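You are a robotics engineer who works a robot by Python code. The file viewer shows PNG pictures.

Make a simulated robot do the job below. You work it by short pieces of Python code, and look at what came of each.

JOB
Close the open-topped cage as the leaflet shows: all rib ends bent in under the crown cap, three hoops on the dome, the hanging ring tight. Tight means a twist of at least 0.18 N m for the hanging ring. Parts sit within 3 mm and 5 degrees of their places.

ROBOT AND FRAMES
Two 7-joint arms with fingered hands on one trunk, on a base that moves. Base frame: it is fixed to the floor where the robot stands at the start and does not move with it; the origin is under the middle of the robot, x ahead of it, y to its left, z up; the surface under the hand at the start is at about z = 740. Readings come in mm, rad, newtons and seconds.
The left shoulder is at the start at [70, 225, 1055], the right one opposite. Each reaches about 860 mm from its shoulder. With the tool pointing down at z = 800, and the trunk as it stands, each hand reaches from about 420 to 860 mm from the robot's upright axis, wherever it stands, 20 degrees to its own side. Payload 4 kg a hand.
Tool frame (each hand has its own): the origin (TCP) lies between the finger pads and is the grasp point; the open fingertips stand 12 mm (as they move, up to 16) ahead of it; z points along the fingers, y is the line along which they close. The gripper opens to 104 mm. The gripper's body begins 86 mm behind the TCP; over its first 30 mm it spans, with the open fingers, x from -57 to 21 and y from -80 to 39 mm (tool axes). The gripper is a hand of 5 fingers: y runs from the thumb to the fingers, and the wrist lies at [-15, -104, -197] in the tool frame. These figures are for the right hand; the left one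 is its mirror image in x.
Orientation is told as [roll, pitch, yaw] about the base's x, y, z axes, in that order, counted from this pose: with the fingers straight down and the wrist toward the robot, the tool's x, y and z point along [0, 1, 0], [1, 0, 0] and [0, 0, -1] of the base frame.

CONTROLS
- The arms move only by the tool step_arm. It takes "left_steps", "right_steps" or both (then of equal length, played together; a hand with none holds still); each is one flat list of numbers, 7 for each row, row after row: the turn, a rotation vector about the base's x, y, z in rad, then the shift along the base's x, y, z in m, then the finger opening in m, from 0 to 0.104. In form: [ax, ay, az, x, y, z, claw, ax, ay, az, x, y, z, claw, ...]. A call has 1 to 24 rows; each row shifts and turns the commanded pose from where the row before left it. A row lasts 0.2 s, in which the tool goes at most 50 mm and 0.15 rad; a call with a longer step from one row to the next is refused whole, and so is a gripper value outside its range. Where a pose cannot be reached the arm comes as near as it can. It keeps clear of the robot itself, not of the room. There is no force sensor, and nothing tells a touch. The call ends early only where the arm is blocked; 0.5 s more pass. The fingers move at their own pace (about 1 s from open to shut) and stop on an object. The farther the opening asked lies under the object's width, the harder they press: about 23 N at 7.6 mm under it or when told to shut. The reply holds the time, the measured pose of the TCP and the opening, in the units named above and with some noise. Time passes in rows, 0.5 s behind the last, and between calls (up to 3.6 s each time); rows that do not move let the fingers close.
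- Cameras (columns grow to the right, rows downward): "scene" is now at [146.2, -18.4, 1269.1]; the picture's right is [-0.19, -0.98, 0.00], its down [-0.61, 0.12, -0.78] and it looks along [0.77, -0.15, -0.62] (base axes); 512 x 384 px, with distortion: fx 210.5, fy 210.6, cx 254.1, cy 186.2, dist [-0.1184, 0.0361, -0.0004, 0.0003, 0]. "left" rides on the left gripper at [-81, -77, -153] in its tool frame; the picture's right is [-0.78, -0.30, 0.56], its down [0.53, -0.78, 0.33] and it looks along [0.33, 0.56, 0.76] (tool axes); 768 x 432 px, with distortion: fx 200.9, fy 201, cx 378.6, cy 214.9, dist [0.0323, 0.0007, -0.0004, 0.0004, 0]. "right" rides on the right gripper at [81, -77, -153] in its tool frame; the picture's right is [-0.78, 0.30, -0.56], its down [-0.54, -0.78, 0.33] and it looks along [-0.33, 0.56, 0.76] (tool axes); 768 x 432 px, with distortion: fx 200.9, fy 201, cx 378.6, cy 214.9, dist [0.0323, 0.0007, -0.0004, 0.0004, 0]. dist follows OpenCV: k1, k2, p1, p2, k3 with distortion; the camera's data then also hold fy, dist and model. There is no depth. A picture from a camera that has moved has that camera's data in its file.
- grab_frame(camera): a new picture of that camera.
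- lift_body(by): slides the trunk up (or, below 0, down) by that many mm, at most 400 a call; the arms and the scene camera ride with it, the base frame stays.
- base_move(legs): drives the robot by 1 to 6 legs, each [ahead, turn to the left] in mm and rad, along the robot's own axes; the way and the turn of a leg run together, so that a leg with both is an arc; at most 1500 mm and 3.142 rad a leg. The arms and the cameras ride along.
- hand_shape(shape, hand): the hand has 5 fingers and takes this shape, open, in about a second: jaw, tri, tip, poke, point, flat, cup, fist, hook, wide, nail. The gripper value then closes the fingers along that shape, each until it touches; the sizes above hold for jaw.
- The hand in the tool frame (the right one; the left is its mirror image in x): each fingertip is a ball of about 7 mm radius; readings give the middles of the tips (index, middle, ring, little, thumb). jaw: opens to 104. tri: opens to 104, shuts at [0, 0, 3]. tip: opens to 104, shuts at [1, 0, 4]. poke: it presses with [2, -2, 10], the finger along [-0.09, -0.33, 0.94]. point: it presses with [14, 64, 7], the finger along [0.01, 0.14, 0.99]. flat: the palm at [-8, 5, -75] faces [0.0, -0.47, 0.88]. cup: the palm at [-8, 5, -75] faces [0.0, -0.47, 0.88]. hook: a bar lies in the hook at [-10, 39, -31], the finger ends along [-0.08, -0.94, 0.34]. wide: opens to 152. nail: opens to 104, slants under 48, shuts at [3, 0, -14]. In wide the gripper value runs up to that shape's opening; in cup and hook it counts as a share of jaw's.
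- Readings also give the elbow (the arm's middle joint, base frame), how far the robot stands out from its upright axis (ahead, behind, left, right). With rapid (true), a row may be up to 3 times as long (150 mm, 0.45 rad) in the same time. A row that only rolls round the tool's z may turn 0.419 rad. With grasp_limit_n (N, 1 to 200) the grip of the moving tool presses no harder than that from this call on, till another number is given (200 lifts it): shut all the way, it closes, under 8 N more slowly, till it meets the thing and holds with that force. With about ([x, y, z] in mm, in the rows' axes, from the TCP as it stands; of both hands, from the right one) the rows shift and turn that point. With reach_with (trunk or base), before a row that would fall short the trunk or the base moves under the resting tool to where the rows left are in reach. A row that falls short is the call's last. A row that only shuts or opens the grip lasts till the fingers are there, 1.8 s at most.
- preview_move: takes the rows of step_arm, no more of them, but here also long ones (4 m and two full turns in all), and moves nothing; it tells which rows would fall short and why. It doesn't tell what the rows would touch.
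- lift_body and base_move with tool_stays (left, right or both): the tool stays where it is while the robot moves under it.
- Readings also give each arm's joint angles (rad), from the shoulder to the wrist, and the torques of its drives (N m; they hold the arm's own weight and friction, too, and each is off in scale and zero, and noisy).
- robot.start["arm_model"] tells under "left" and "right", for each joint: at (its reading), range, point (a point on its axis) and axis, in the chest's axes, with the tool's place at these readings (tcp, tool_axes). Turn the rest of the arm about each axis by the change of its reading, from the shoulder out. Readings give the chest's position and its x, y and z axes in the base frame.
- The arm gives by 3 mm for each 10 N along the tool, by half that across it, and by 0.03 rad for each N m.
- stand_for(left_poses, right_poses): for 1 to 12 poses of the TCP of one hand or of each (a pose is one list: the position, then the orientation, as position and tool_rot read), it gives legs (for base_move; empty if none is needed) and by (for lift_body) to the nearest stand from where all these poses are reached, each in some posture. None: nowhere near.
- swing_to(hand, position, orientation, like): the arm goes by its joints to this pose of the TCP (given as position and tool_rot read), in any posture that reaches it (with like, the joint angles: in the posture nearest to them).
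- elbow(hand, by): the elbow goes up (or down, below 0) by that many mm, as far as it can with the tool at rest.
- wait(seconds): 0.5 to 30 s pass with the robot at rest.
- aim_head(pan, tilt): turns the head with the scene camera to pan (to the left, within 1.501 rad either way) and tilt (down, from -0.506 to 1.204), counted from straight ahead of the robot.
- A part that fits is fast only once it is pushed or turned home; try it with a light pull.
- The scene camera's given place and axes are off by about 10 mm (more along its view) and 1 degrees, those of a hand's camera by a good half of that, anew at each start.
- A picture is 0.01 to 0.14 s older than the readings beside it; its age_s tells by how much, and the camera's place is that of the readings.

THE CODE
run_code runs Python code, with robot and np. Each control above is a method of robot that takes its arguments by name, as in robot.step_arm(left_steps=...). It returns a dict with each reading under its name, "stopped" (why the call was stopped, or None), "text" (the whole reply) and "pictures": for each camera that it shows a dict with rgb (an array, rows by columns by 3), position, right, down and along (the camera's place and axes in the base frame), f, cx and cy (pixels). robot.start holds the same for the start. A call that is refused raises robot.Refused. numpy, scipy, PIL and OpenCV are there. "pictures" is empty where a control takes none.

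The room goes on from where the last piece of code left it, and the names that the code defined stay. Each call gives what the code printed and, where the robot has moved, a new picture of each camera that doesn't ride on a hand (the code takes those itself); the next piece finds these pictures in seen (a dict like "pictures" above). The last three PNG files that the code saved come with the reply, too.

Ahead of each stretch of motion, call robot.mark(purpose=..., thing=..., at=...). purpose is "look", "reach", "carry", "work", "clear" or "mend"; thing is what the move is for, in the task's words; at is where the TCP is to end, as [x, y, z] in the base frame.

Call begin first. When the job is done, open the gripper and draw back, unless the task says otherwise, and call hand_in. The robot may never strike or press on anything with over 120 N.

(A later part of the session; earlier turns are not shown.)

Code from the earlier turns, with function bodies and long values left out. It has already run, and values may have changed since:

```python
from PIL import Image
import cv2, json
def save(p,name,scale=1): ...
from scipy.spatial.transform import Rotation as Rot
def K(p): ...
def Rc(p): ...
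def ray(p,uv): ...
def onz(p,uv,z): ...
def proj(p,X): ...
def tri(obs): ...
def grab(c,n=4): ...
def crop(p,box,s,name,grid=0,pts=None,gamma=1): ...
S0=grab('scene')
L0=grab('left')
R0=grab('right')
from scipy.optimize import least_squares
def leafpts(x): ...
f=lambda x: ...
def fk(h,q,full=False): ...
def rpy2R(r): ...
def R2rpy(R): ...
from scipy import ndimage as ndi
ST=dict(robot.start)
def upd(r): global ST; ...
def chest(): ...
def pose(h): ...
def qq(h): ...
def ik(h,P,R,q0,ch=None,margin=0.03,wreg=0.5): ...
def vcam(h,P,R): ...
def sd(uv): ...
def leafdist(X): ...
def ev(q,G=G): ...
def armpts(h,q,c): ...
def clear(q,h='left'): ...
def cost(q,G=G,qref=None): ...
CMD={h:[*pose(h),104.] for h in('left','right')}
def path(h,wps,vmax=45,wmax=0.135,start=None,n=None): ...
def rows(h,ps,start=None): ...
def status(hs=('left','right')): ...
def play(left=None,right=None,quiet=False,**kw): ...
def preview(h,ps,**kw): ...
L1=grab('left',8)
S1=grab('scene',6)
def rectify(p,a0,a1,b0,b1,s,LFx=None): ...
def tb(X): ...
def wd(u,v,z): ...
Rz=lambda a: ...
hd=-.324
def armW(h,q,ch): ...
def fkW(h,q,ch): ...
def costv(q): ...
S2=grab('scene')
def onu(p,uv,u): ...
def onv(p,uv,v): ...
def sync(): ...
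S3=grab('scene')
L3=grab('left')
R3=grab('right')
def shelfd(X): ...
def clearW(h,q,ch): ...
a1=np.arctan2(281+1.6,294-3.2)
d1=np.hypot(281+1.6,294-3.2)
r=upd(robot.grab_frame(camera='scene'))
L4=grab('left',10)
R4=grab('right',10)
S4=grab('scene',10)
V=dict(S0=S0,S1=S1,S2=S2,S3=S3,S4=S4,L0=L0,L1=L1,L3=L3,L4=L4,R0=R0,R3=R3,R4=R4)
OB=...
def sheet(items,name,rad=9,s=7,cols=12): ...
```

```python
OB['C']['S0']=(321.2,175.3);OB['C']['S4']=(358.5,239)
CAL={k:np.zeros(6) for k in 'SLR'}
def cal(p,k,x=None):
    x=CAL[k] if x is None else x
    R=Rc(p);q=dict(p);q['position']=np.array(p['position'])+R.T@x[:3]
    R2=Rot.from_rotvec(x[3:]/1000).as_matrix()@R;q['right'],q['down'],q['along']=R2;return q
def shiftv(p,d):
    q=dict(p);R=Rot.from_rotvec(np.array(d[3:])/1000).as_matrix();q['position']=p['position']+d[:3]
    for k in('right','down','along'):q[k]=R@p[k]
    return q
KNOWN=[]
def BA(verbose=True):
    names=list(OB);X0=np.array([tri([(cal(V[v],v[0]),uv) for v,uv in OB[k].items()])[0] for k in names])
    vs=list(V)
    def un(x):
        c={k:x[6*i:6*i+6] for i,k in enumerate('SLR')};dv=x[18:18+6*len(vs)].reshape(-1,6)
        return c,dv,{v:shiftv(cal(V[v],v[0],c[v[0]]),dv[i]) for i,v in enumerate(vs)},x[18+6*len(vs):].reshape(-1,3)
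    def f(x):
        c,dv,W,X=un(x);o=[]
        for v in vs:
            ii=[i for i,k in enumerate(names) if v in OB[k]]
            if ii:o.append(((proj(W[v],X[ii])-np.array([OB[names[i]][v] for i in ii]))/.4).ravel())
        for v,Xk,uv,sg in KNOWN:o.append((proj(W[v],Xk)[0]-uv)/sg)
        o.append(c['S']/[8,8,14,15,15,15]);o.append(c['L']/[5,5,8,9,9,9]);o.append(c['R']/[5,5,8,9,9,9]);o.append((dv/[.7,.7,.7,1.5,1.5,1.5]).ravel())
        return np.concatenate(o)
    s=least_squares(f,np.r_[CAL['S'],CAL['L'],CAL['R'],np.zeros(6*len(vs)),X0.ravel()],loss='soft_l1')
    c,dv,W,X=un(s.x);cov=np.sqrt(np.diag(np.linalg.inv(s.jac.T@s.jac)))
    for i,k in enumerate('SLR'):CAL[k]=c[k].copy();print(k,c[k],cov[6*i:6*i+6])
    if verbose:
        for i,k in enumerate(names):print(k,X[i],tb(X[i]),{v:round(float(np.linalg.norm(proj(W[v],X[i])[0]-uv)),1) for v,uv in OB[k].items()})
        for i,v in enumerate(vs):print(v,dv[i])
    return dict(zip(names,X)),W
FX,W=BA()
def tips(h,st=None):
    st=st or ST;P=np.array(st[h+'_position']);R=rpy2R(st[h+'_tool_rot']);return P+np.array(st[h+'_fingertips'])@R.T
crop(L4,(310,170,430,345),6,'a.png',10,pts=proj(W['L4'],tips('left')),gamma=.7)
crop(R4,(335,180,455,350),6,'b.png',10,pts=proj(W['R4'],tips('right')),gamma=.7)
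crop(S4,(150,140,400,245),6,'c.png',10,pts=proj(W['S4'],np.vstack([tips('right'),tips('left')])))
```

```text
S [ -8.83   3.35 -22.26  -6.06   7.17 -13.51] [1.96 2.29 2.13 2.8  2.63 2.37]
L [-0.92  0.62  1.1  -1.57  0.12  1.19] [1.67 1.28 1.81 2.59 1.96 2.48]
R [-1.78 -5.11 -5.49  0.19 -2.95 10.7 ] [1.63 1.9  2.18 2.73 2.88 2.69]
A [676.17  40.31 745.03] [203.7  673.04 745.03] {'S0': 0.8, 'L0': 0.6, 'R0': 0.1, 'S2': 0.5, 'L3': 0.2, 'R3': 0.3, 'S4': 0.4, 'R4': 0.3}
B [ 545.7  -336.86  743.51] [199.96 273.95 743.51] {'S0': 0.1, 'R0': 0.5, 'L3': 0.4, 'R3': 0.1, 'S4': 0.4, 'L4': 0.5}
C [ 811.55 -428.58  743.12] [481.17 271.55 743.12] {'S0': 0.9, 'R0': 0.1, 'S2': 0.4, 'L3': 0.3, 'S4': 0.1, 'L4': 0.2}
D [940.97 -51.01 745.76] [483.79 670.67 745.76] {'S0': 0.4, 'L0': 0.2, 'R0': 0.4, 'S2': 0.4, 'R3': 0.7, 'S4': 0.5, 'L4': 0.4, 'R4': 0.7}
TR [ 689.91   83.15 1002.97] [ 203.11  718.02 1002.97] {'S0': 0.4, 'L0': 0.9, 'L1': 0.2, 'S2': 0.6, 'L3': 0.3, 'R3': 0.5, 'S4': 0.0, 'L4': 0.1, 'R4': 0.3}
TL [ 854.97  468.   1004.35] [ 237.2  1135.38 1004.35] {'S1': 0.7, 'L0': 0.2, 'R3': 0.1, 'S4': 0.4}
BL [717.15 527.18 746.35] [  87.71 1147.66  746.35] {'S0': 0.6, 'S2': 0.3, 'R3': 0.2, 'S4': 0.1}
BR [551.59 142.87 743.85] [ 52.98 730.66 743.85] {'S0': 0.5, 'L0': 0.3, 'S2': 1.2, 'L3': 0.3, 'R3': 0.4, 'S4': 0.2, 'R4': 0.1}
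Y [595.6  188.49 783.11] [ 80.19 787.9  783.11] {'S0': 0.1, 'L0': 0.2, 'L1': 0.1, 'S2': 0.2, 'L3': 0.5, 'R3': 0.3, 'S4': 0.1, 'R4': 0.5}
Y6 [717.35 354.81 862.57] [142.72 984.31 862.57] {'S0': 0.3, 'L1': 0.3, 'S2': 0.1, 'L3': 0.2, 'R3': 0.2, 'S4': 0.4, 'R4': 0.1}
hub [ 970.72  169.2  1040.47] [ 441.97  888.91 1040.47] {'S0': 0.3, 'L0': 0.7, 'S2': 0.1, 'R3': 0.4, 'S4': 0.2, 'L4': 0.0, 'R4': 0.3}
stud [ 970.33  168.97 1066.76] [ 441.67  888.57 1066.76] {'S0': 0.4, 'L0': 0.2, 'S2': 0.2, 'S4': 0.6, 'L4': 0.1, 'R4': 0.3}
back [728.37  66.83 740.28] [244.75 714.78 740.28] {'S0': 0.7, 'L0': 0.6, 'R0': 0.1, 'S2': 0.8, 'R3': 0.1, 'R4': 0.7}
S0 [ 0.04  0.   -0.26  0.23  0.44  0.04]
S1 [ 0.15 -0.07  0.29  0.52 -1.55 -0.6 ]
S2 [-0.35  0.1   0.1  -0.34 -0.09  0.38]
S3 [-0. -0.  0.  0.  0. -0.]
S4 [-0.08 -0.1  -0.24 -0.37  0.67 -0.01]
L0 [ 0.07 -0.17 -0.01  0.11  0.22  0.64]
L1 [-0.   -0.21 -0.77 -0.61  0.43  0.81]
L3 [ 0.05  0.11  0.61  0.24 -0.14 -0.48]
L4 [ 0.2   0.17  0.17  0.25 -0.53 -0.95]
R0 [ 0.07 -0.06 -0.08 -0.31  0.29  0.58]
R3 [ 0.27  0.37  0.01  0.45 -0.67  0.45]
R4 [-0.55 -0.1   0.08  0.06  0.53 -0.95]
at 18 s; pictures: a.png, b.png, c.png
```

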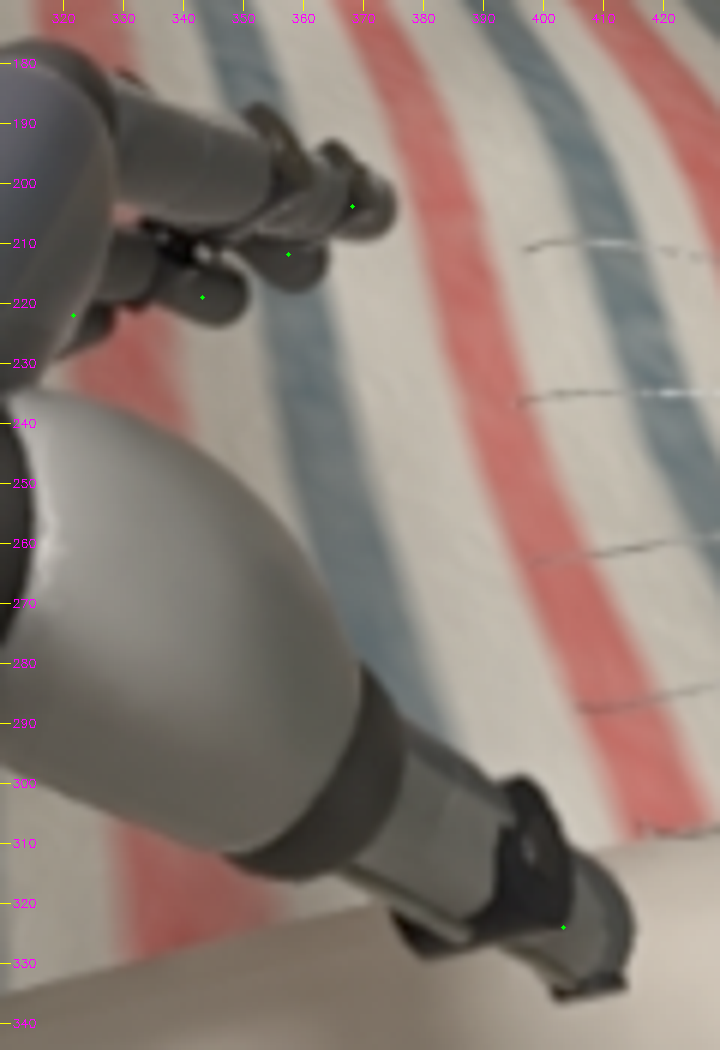

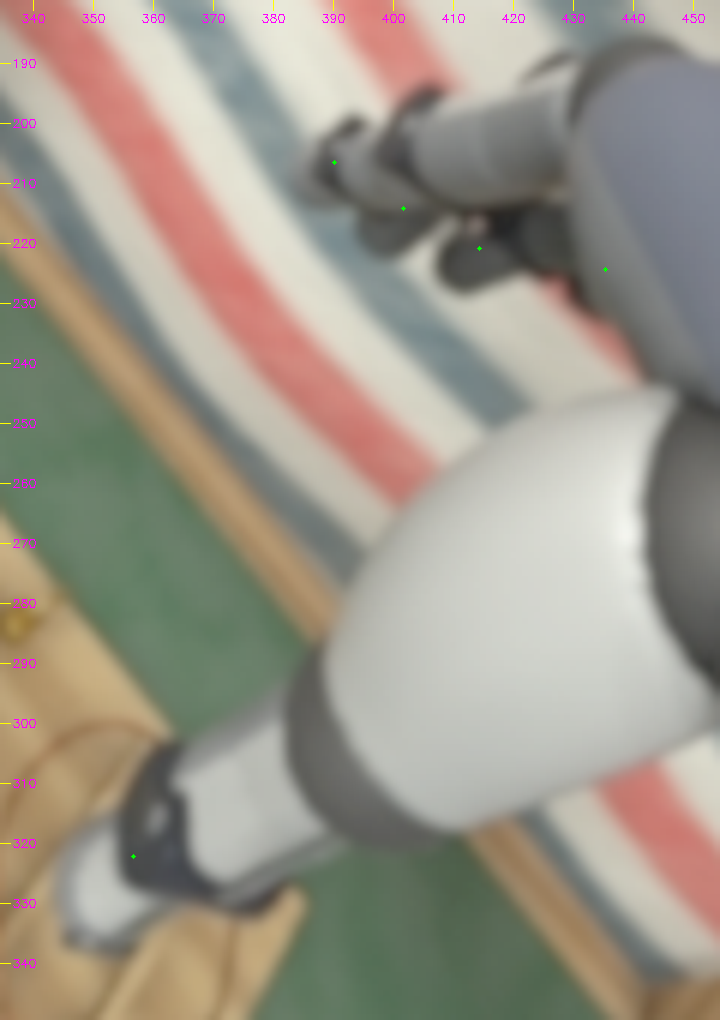

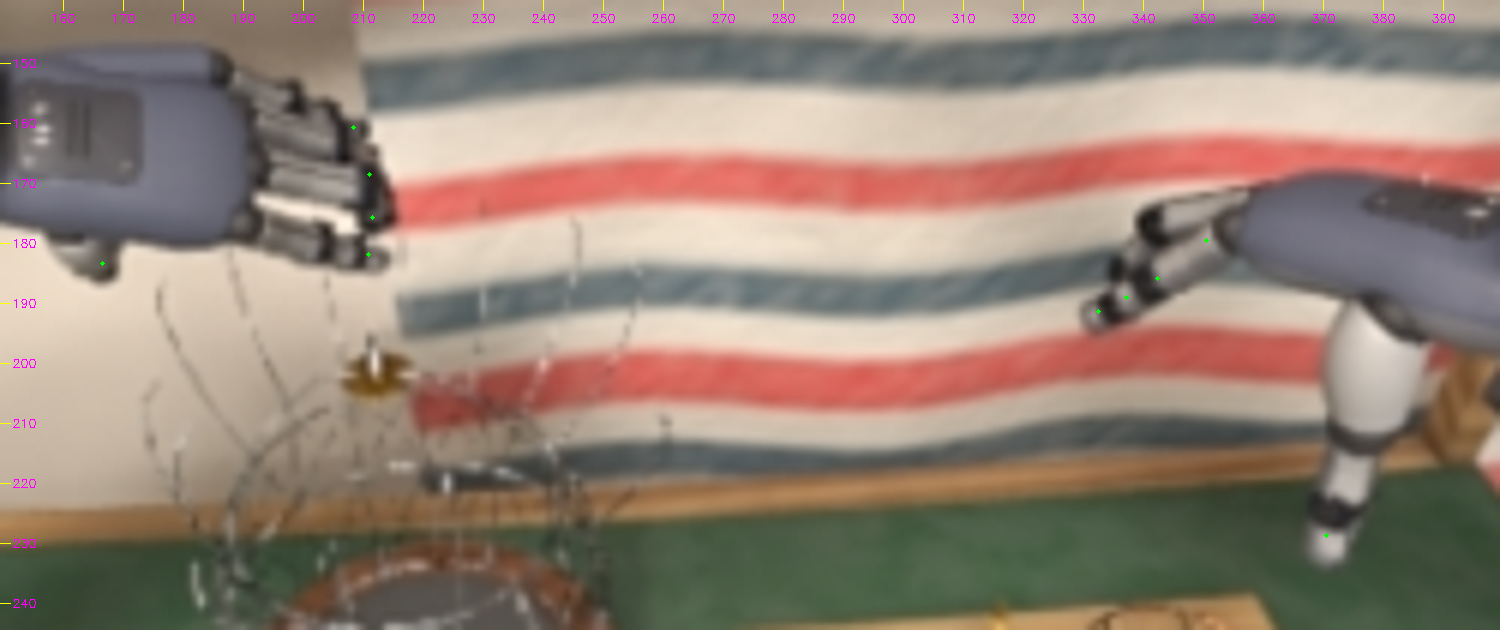

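```python
CC=np.array([970.6,169.1])
def cyl(X):
    X=np.array(X,float);d=X[...,:2]-CC;return np.stack([np.hypot(d[...,0],d[...,1]),np.degrees(np.arctan2(d[...,1],d[...,0])),X[...,2]],-1)
def uncyl(r,a,z):
    a=np.radians(a);r,a,z=np.broadcast_arrays(r,a,z);return np.stack([CC[0]+r*np.cos(a),CC[1]+r*np.sin(a),z],-1)
ringL=[(567,268),(561,239),(547,213),(530,201),(458,219),(455,236),(459,254),(465,272),(477,290),(492,304),(515,312),(558,293)]
ringR=[(219,121),(227,140),(244,153),(311,146),(304,134),(294,124),(279,114),(262,107),(245,103)]
def f(x):
    return np.array([np.hypot(*(onz(W[v],uv,x[3])[:2]-x[:2]))-x[2] for v,l in(('L4',ringL),('R4',ringR)) for uv in l])
s=least_squares(f,[*CC,100,930],loss='soft_l1');print(s.x,s.fun)
for v,l in(('L4',ringL),('R4',ringR)):print([tuple(cyl(onz(W[v],uv,s.x[3]))[:2].round(1)) for uv in l])
tL=[(397,211),(396,236.3),(398,263.3),(405.5,287),(415,307.5),(431,337.3),(453,358),(483,326),(422,162),(433,170),(452,183),(557,239.5)]
tR=[(171,46),(206.5,77.5),(223,45),(237,40),(275,48),(298.5,63.5),(315.5,81),(332,96),(345,112),(352,138),(350,146)]
for i,a in enumerate(tL):
    o=[]
    for j,b in enumerate(tR):
        X,e=tri([(W['L4'],a),(W['R4'],b)])
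        if e[0]<3 and 1030<X[2]<1120:o.append((j,cyl(X).round(1),e[0]))
    print(i,o)
```

```text
[969.01 168.14 101.07 946.17] [-0.17 -1.52  0.39 -2.28  0.78  0.98 -5.37 -2.15  0.3   3.25  1.1  -1.15  0.24  3.91  0.21 -0.67 -0.07  0.37  0.07 -1.35  0.59]
[(np.float64(100.8), np.float64(117.4)), (np.float64(100.1), np.float64(138.1)), (np.float64(102.6), np.float64(158.8)), (np.float64(100.3), np.float64(174.2)), (np.float64(102.7), np.float64(-88.3)), (np.float64(102.3), np.float64(-65.8)), (np.float64(95.2), np.float64(-42.9)), (np.float64(97.7), np.float64(-20.0)), (np.float64(99.7), np.float64(3.7)), (np.float64(102.5), np.float64(23.9)), (np.float64(100.4), np.float64(48.3)), (np.float64(99.1), np.float64(95.8))]
[(np.float64(101.8), np.float64(135.4)), (np.float64(106.2), np.float64(163.5)), (np.float64(102.9), np.float64(-176.3)), (np.float64(99.9), np.float64(-44.7)), (np.float64(99.8), np.float64(-19.4)), (np.float64(99.8), np.float64(1.9)), (np.float64(99.3), np.float64(26.0)), (np.float64(98.0), np.float64(49.7)), (np.float64(100.2), np.float64(72.2))]
0 [(10, array([ 158.5,  -87.3, 1065.5]), 1.3)]
1 []
2 [(6, array([  37.6,  -42.2, 1114.2]), 1.8), (7, array([  85.2,  -42. , 1097.6]), 1.3), (8, array([ 137.5,  -42.3, 1075.2]), 0.8)]
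3 [(6, array([  72.7,   -8.1, 1096.9]), 2.9), (7, array([ 126.1,  -20. , 1075.6]), 0.3), (8, array([ 188.9,  -25.3, 1046.8]), 0.4)]
4 [(6, array([ 114.6,    2.4, 1077.4]), 1.5), (7, array([ 175.4,   -9.4, 1050.6]), 2.3)]
5 [(5, array([ 131.1,   25.5, 1075.8]), 0.4), (6, array([ 185.7,    9.2, 1043.9]), 2.9)]
6 [(4, array([ 134. ,   48. , 1075.3]), 0.4)]
7 [(3, array([ 111.2,   93.3, 1078.3]), 0.8)]
8 []
9 []
10 []
11 [(0, array([ 167.2,  137.7, 1061. ]), 1.1)]
at 18 s; pictures: none, as the robot has not moved
```

```python
def onrad(p,uv,a):
    o,d=ray(p,uv);n=np.array([-np.sin(np.radians(a)),np.cos(np.radians(a)),0]);t=(np.r_[CC,0]-o)@n/(d@n);X=o+t*d
    return np.array([(X[:2]-CC)@[n[1],-n[0]],X[2]])
for a,l in [(48,[(453.5,358.1),(461.5,361.3),(468.5,361.1),(487.5,349.5),(502.5,333.5),(509.5,323.1),(514.5,312.5)]),(25.5,[(430.9,337.1),(436.5,339.7),(443.5,339.5),(460.5,330.9),(478.5,319.1),(492.5,303.9)]),(70.5,[(451.5,262),(456,271),(466,279),(476,287),(490,295),(504,300)])]:
    print(a,[onrad(W['L4'],uv,a).round(1).tolist() for uv in l])
for a,l in [(70.5,[(279,94.5),(270,91),(262,92),(252,97),(246,103)]),(93,[(237,40),(231,41.5),(228,47),(225.5,62),(226,85),(229,98)]),(138,[(171,46),(167.5,53),(169,62),(180,82),(200,106),(212,120)])]:
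    print(a,[onrad(W['R4'],uv,a).round(1).tolist() for uv in l])
crop(L4,(425,225,485,290),16,'a.png',5,gamma=.8)
crop(L1,(545,270,640,335),12,'b.png',10)
```

```text
48 [[134.3, 1074.2], [140.6, 1062.9], [143.0, 1051.9], [137.2, 1015.9], [123.8, 981.7], [113.2, 962.9], [101.1, 946.9]]
25.5 [[130.8, 1075.6], [138.0, 1065.0], [141.2, 1051.5], [134.7, 1017.3], [122.1, 979.1], [100.2, 948.3]]
70.5 [[11.1, 1043.7], [26.0, 1043.8], [40.2, 1034.0], [53.8, 1024.5], [68.0, 1008.9], [78.1, 990.8]]
70.5 [[23.2, 1041.2], [47.4, 1027.8], [66.4, 1008.0], [88.8, 974.1], [100.9, 945.8]]
93 [[112.0, 1077.2], [121.2, 1066.6], [124.7, 1053.5], [125.0, 1023.8], [117.3, 979.6], [107.2, 956.3]]
138 [[168.1, 1060.8], [171.6, 1048.5], [170.3, 1035.6], [158.6, 1008.4], [132.5, 973.1], [113.3, 948.1]]
at 18 s; pictures: a.png, b.png
```

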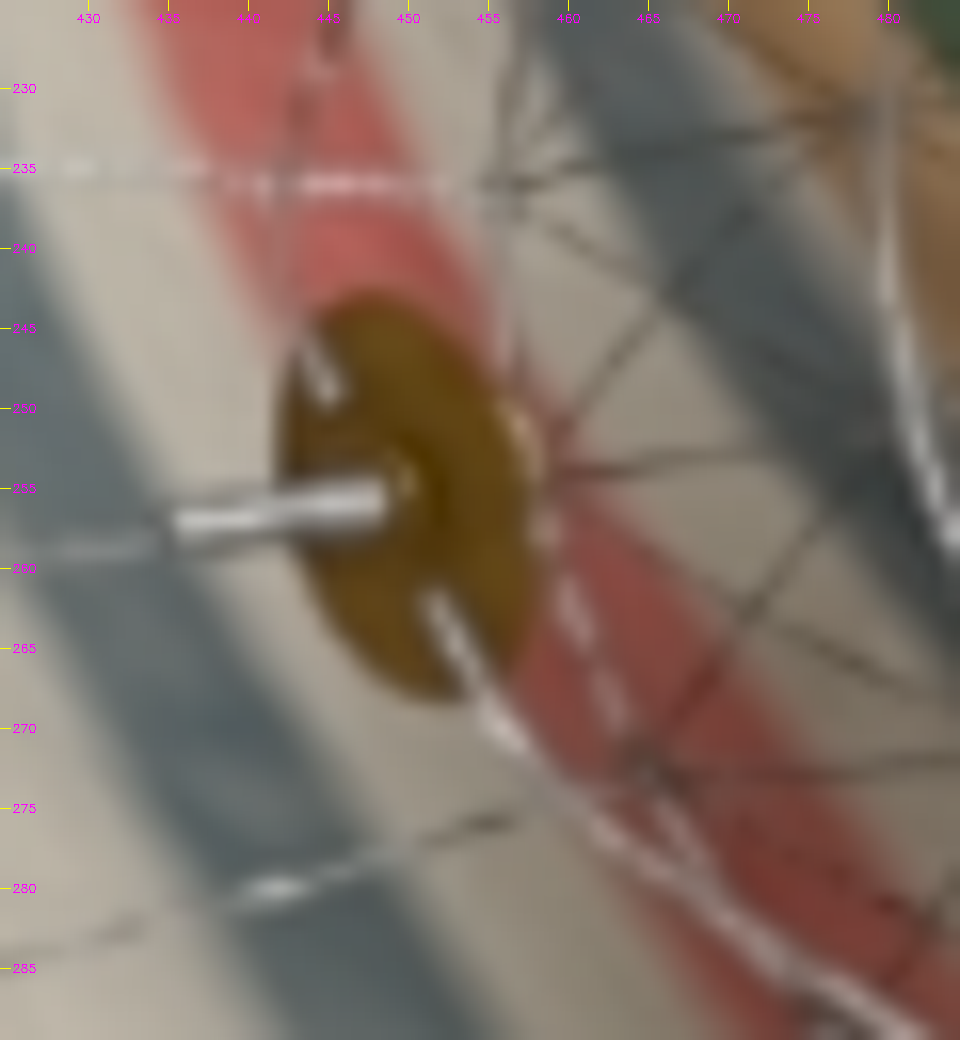

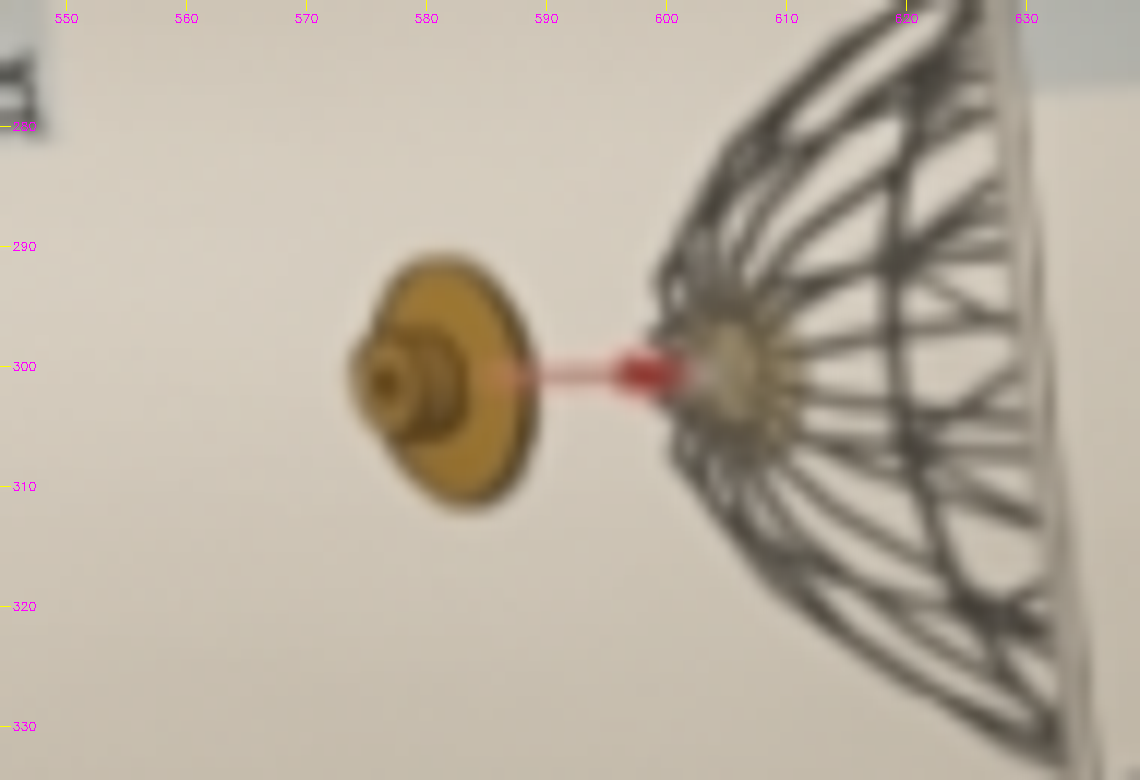

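```python
ROOT=np.array([100.,946.3])
def rot2(p,th):  # th>0 opens outward
    c,s=np.cos(np.radians(th)),np.sin(np.radians(th));d=np.array(p,float)-ROOT
    return ROOT+np.stack([c*d[...,0]+s*d[...,1],-s*d[...,0]+c*d[...,1]],-1)
print(rot2(np.array([[134.3, 1074.2], [140.6, 1062.9], [143.0, 1051.9], [137.2, 1015.9], [123.8, 981.7], [113.2, 962.9]]),-57.5))
print(rot2(np.array([[130.8, 1075.6], [138.0, 1065.0], [141.2, 1051.5], [134.7, 1017.3], [122.1, 979.1]]),-56))
PROF=np.array([[100,946.3],[92.5,966],[83,985],[72,1002],[60,1016],[47,1028],[34,1037.5],[23.5,1042.5],[10.5,1043.5]])
def prof(n=40,s0=0):
    L=np.r_[0,np.cumsum(np.linalg.norm(np.diff(PROF,axis=0),axis=1))];s=np.linspace(s0,L[-1],n)
    return np.c_[np.interp(s,L,PROF[:,0]),np.interp(s,L,PROF[:,1])]
PH0=70.5
def rib(k,th,n=40,s0=0):
    p=rot2(prof(n,s0),th);return uncyl(p[:,0],PH0+22.5*k,p[:,1])
def ridge(p,X,d=2.,sig=.6):
    if '_g' not in p: p['_g']=cv2.GaussianBlur(np.log(p['rgb'].astype(np.float32).mean(2)+15),(0,0),sig)
    uv=proj(p,X);t=np.gradient(uv,axis=0);t/=np.linalg.norm(t,axis=1,keepdims=True)+1e-9;n=t[:,::-1]*[1,-1]
    g=lambda a:ndi.map_coordinates(p['_g'],[a[:,1],a[:,0]],order=1,mode='nearest')
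    c=g(uv);a=c-g(uv+d*n);b=c-g(uv-d*n)
    return np.minimum(np.where(a*b>0,np.minimum(abs(a),abs(b)),0),.12)
ths=np.arange(-4,95,.5);TH={}
for k in range(16):
    sc=np.array([[ridge(W[v],rib(k,t,60,25)).mean() for t in ths] for v in('L4','R4','L0','L3')])
    tot=ndi.gaussian_filter1d(sc.sum(0),1);TH[k]=ths[tot.argmax()]
    print(k,(PH0+22.5*k+180)%360-180,TH[k],ths[sc.argmax(1)],sc.max(1)*100)
def overlay(p,box,s,name,gamma=.8,n=8,extra=None):
    X=np.vstack([rib(k,TH[k],n) for k in range(16)]+([extra] if extra is not None else []))
    crop(p,box,s,name,20,pts=proj(p,X),gamma=gamma)
overlay(W['L4'],(385,150,665,375),5,'a.png');overlay(W['R4'],(155,25,375,230),6,'b.png')
```

```text
[[  10.56 1043.95]
 [  23.47 1043.19]
 [  34.04 1039.3 ]
 [  61.29 1015.07]
 [  82.93  985.39]
 [  93.09  966.35]]
[[  10.03 1044.14]
 [  22.84 1044.18]
 [  35.82 1039.28]
 [  60.54 1014.77]
 [  85.17  982.96]]
0 70.5 0.0 [ 0.  -1.   0.5 -1. ] [6.61 5.27 9.17 6.03]
1 93.0 48.5 [13.  48.5 49.  48. ] [4.69 4.97 4.2  8.64]
2 115.5 48.5 [48.5 48.5 49.  48.5] [6.88 4.72 5.24 7.56]
3 138.0 74.0 [66.5 74.  75.  74. ] [8.14 4.65 9.56 7.03]
4 160.5 65.5 [63. 65. 66. 66.] [5.43 6.93 8.43 9.24]
5 -177.0 53.5 [52.5 54.  58.  54. ] [6.23 5.17 9.47 7.36]
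6 -154.5 58.0 [58.5 56.  57.5 59. ] [6.23 3.33 8.86 5.98]
7 -132.0 72.5 [72.5 68.5 72.5 31. ] [8.31 2.87 5.23 4.08]
8 -109.5 -0.5 [ 0.   3.  56.   5.5] [4.88 2.23 3.57 3.13]
9 -87.0 69.0 [69.  69.  68.5 69. ] [6.24 2.87 2.39 3.24]
10 -64.5 69.5 [70.5 69.  67.5  8.5] [6.06 2.21 2.7  2.82]
11 -42.0 -3.5 [-3.5 61.  -3.  94.5] [10.48  1.61  2.96  2.59]
12 -19.5 54.0 [52.5 55.  53.  17.5] [5.72 5.15 7.79 3.44]
13 3.0 47.5 [47.  49.5 41.  47. ] [6.15 6.41 8.38 9.27]
14 25.5 57.0 [57.  -4.  61.  56.5] [9.71 7.9  4.8  8.73]
15 48.0 58.0 [58. 58. 60. 58.] [7.61 7.46 7.43 9.14]
at 18 s; pictures: a.png, b.png
```

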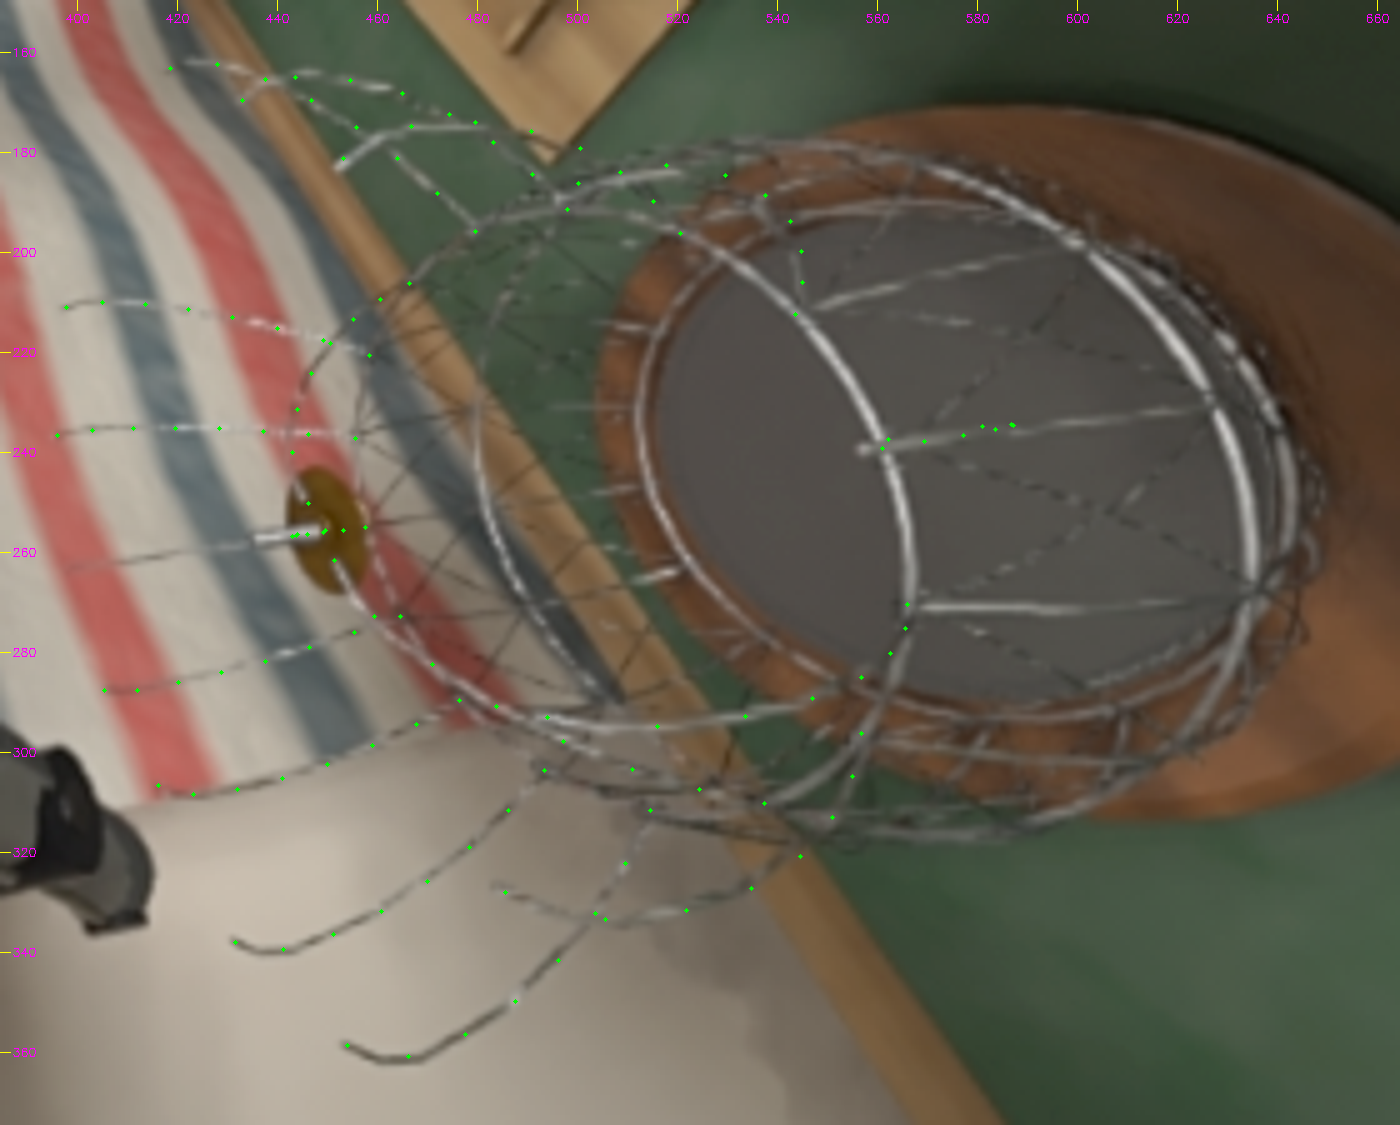

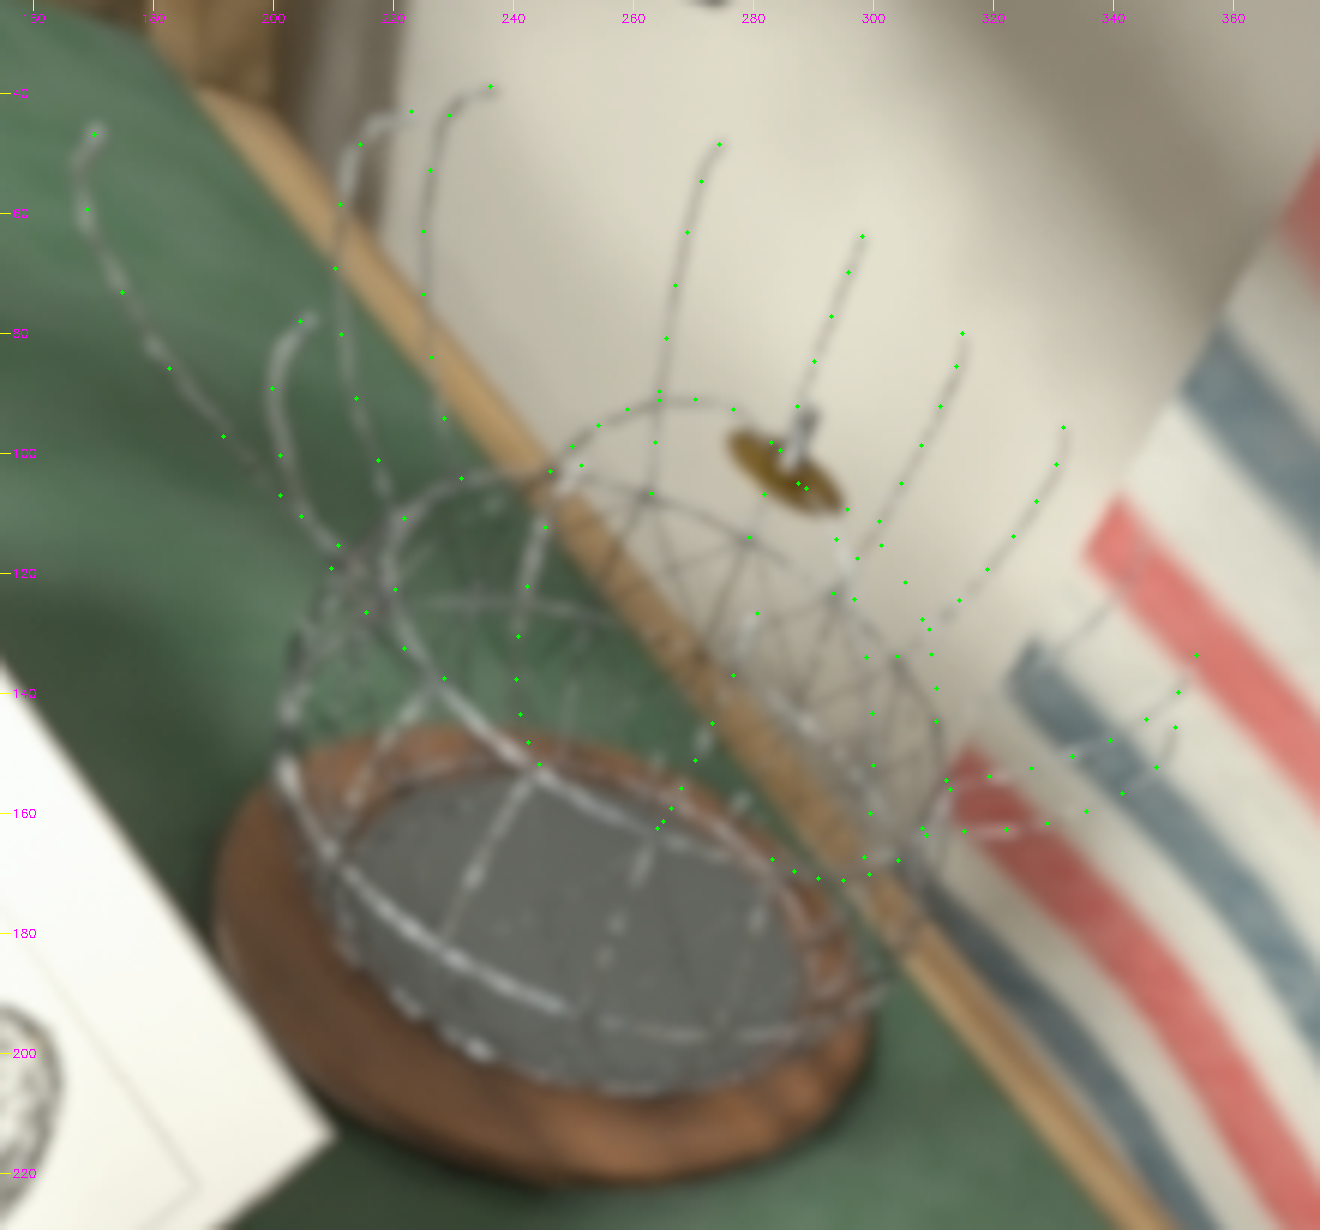

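```python
TH[11]=61.;TH[0]=TH[8]=0.;TH0=dict(TH)
robot.mark(purpose='reach',thing='rib ends of the cage',at=list(CMD['left'][0]))
r=upd(robot.hand_shape(shape='point',hand='left'));print(r['text'])
def G(c,n=5): return cal(grab(c,n),c[0].upper())
L5=G('left');R5=G('right');S5=G('scene')
im=np.full((420,1260,3),255,np.uint8)
for j,closed in enumerate([[],[9,10,11],[9,10,11,12,13,14,15]]):
    az=np.radians(172);el=np.radians(28);ex=np.array([-np.sin(az),np.cos(az),0]);ey=np.array([-np.cos(az)*np.sin(el),-np.sin(az)*np.sin(el),np.cos(el)])
    for k in range(16):
        X=rib(k,0 if k in closed else TH[k])-np.r_[CC,946];uv=np.c_[210+420*j+X@ex,280-X@ey]
        cv2.polylines(im,[uv.astype(np.int32)],False,(0,0,0),2,cv2.LINE_AA);cv2.putText(im,str(k),tuple(uv[-1].astype(int)),0,.45,(255,0,0))
Image.fromarray(im).save('a.png')
crop(L5,(150,100,560,380),3,'b.png',20,pts=proj(L5,tips('left')),gamma=.7)
crop(S5,(60,110,270,240),7,'c.png',10,pts=proj(S5,tips('left')),gamma=.8)
```

```text
time: 19.2
left_position: [886.9, 231.8, 1192.7]
left_tool_rot: [0.719, -0.057, -1.921]
left_grip_width: 0.2
left_shape: point
left_fingertips: [[-12.7, 59.5, 1.8], [10.3, -8.2, -52.1], [25.0, -10.1, -57.0], [38.5, -11.4, -61.6], [-19.1, 32.9, -26.8]]
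left_joint angles: [1.262, 0.899, -0.873, 1.906, 1.489, -1.089, -0.881]
left_joint torques: [14.36, 2.89, 7.79, 0.38, 0.01, 0.95, -0.01]
left_elbow: [715.6, 633.6, 1199.0]
right_position: [655.5, -90.3, 1176.2]
right_tool_rot: [-0.002, -0.251, 0.109]
right_grip_width: 103.8
right_shape: jaw
right_fingertips: [[6.2, 57.8, 3.1], [-11.3, 59.1, 3.5], [-28.3, 59.6, 0.3], [-42.4, 56.7, -19.4], [0.3, -59.4, 1.9]]
right_joint angles: [1.105, 1.295, -0.712, 2.313, -1.841, 1.175, -2.588]
right_joint torques: [8.29, 4.09, 6.33, -0.47, -0.5, -0.76, 0.01]
right_elbow: [267.6, -279.1, 1222.3]
trunk travel left (down, up): [-750.0, 190.0]
robot x, y, heading: [290.4, 282.7, -0.344]
stands out: [599.0, 270.0, 554.0, 614.0]
chest position: [291.3, 281.7, 1254.6]
chest axes: [[0.9422, -0.3352, -0.0001], [0.3352, 0.9422, 0.0], [0.0002, 0.0, 1.0]]
head pan, tilt: [-0.051, 0.618]
at 19 s; pictures: scene, a.png, b.png, c.png
```

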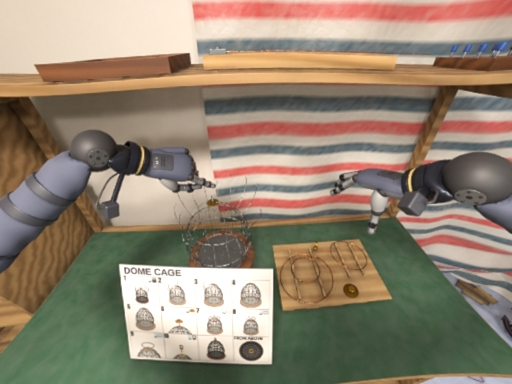

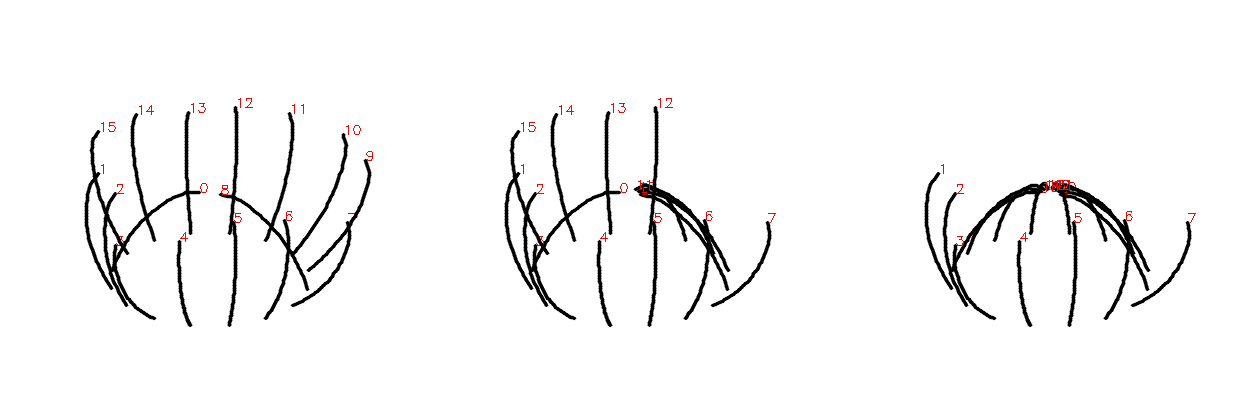

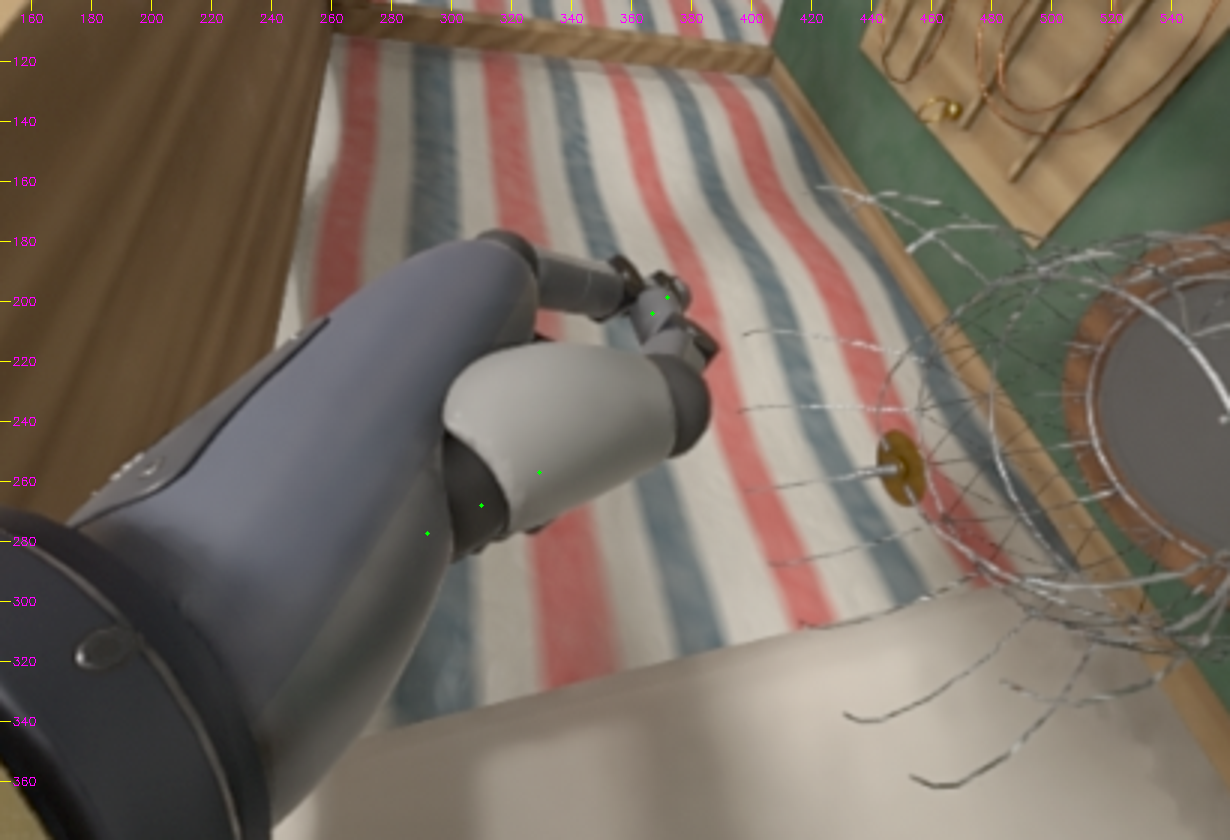

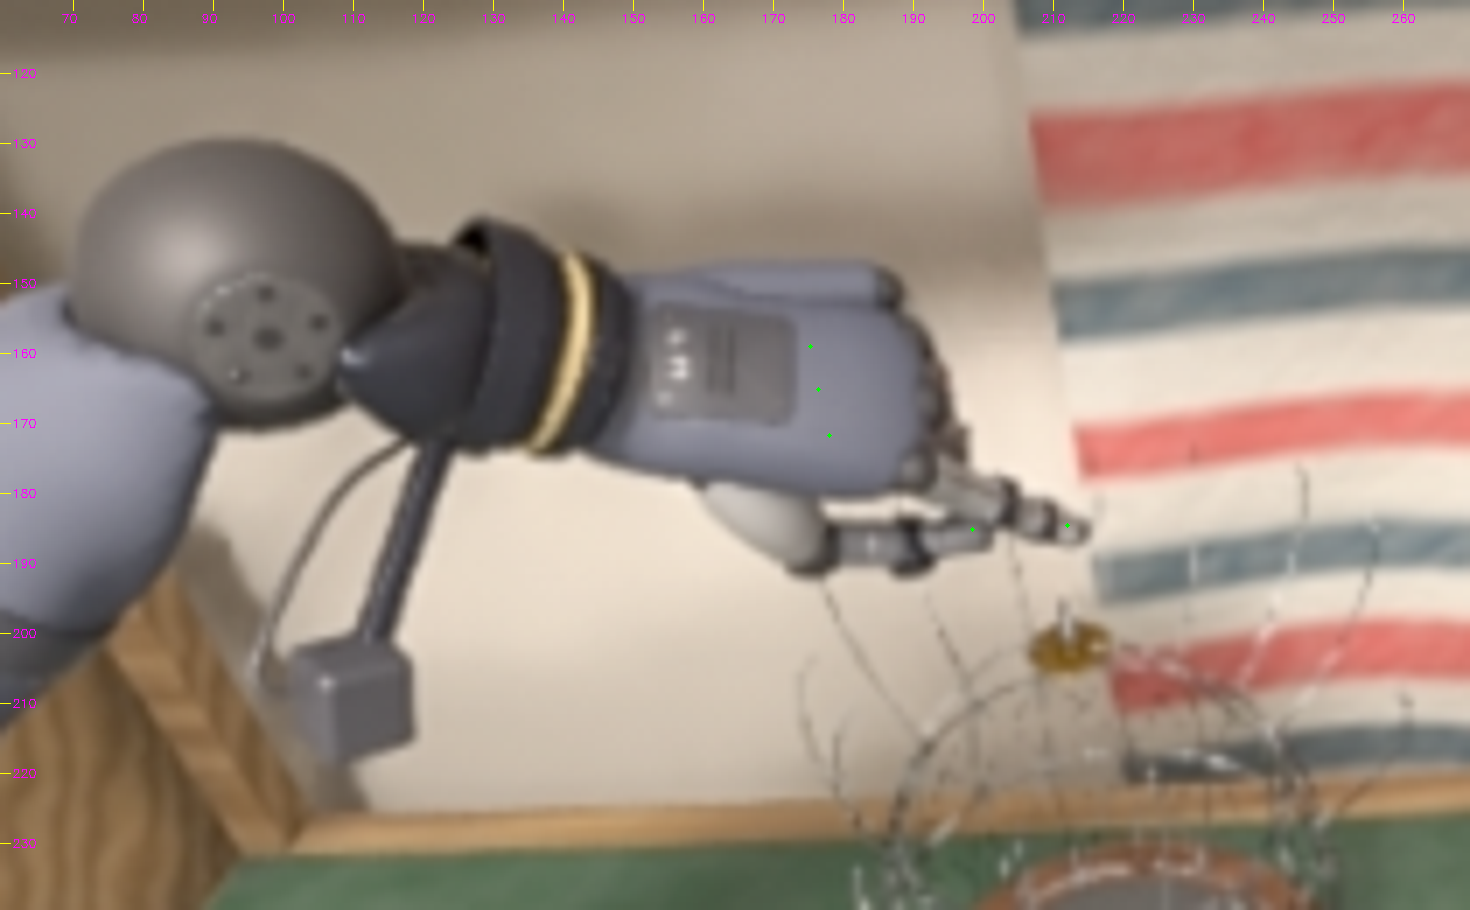

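```python
P_,R_=pose('left')
for n,a,b in [('DIP',(208.5,184),(370,196)),('PIP',(203,181.5),(358,194)),('MCP',(191,177),(316,188)),('tIP',(189.5,188),(381,216)),('tMCP',(175.5,188),(374,235)),('tCMC',(164,178),(310,262))]:
    X,e=tri([(S5,a),(L5,b)]);print(n,R_.T@(X-P_),e)
print(R_.T@(S5['position']-P_))
crop(R5,(215,0,345,70),9,'a.png',10,pts=proj(R5,tips('left')),gamma=.6)
for g in (0.104,0.0):
    try: print(robot.preview_move(left_steps=[0,0,0,0,0,0,g])['text'])
    except Exception as e: print(e)
```

```text
DIP [-15.29  53.7  -10.05] [1.5, 1.5]
PIP [-13.9   45.52 -30.66] [1.7, 1.7]
MCP [-11.4   29.72 -75.28] [1.2, 1.2]
tIP [-26.58  12.13 -29.38] [1.7, 1.7]
tMCP [-28.52 -13.42 -52.37] [0.4, 0.4]
tCMC [-11.14 -27.27 -86.65] [2.1, 2.1]
[-149.78  167.89 -506.64]
every row is in reach
left fingertips at the last pose, as now bent (base frame): [[859.0, 177.0, 1187.0], [866.0, 250.0, 1239.0], [875.0, 251.0, 1252.0], [881.0, 249.0, 1264.0], [847.0, 211.0, 1204.0]]
every row is in reach
left fingertips at the last pose, as now bent (base frame): [[859.0, 177.0, 1187.0], [866.0, 250.0, 1239.0], [875.0, 251.0, 1252.0], [881.0, 249.0, 1264.0], [847.0, 211.0, 1204.0]]
at 19 s; pictures: scene, a.png
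```

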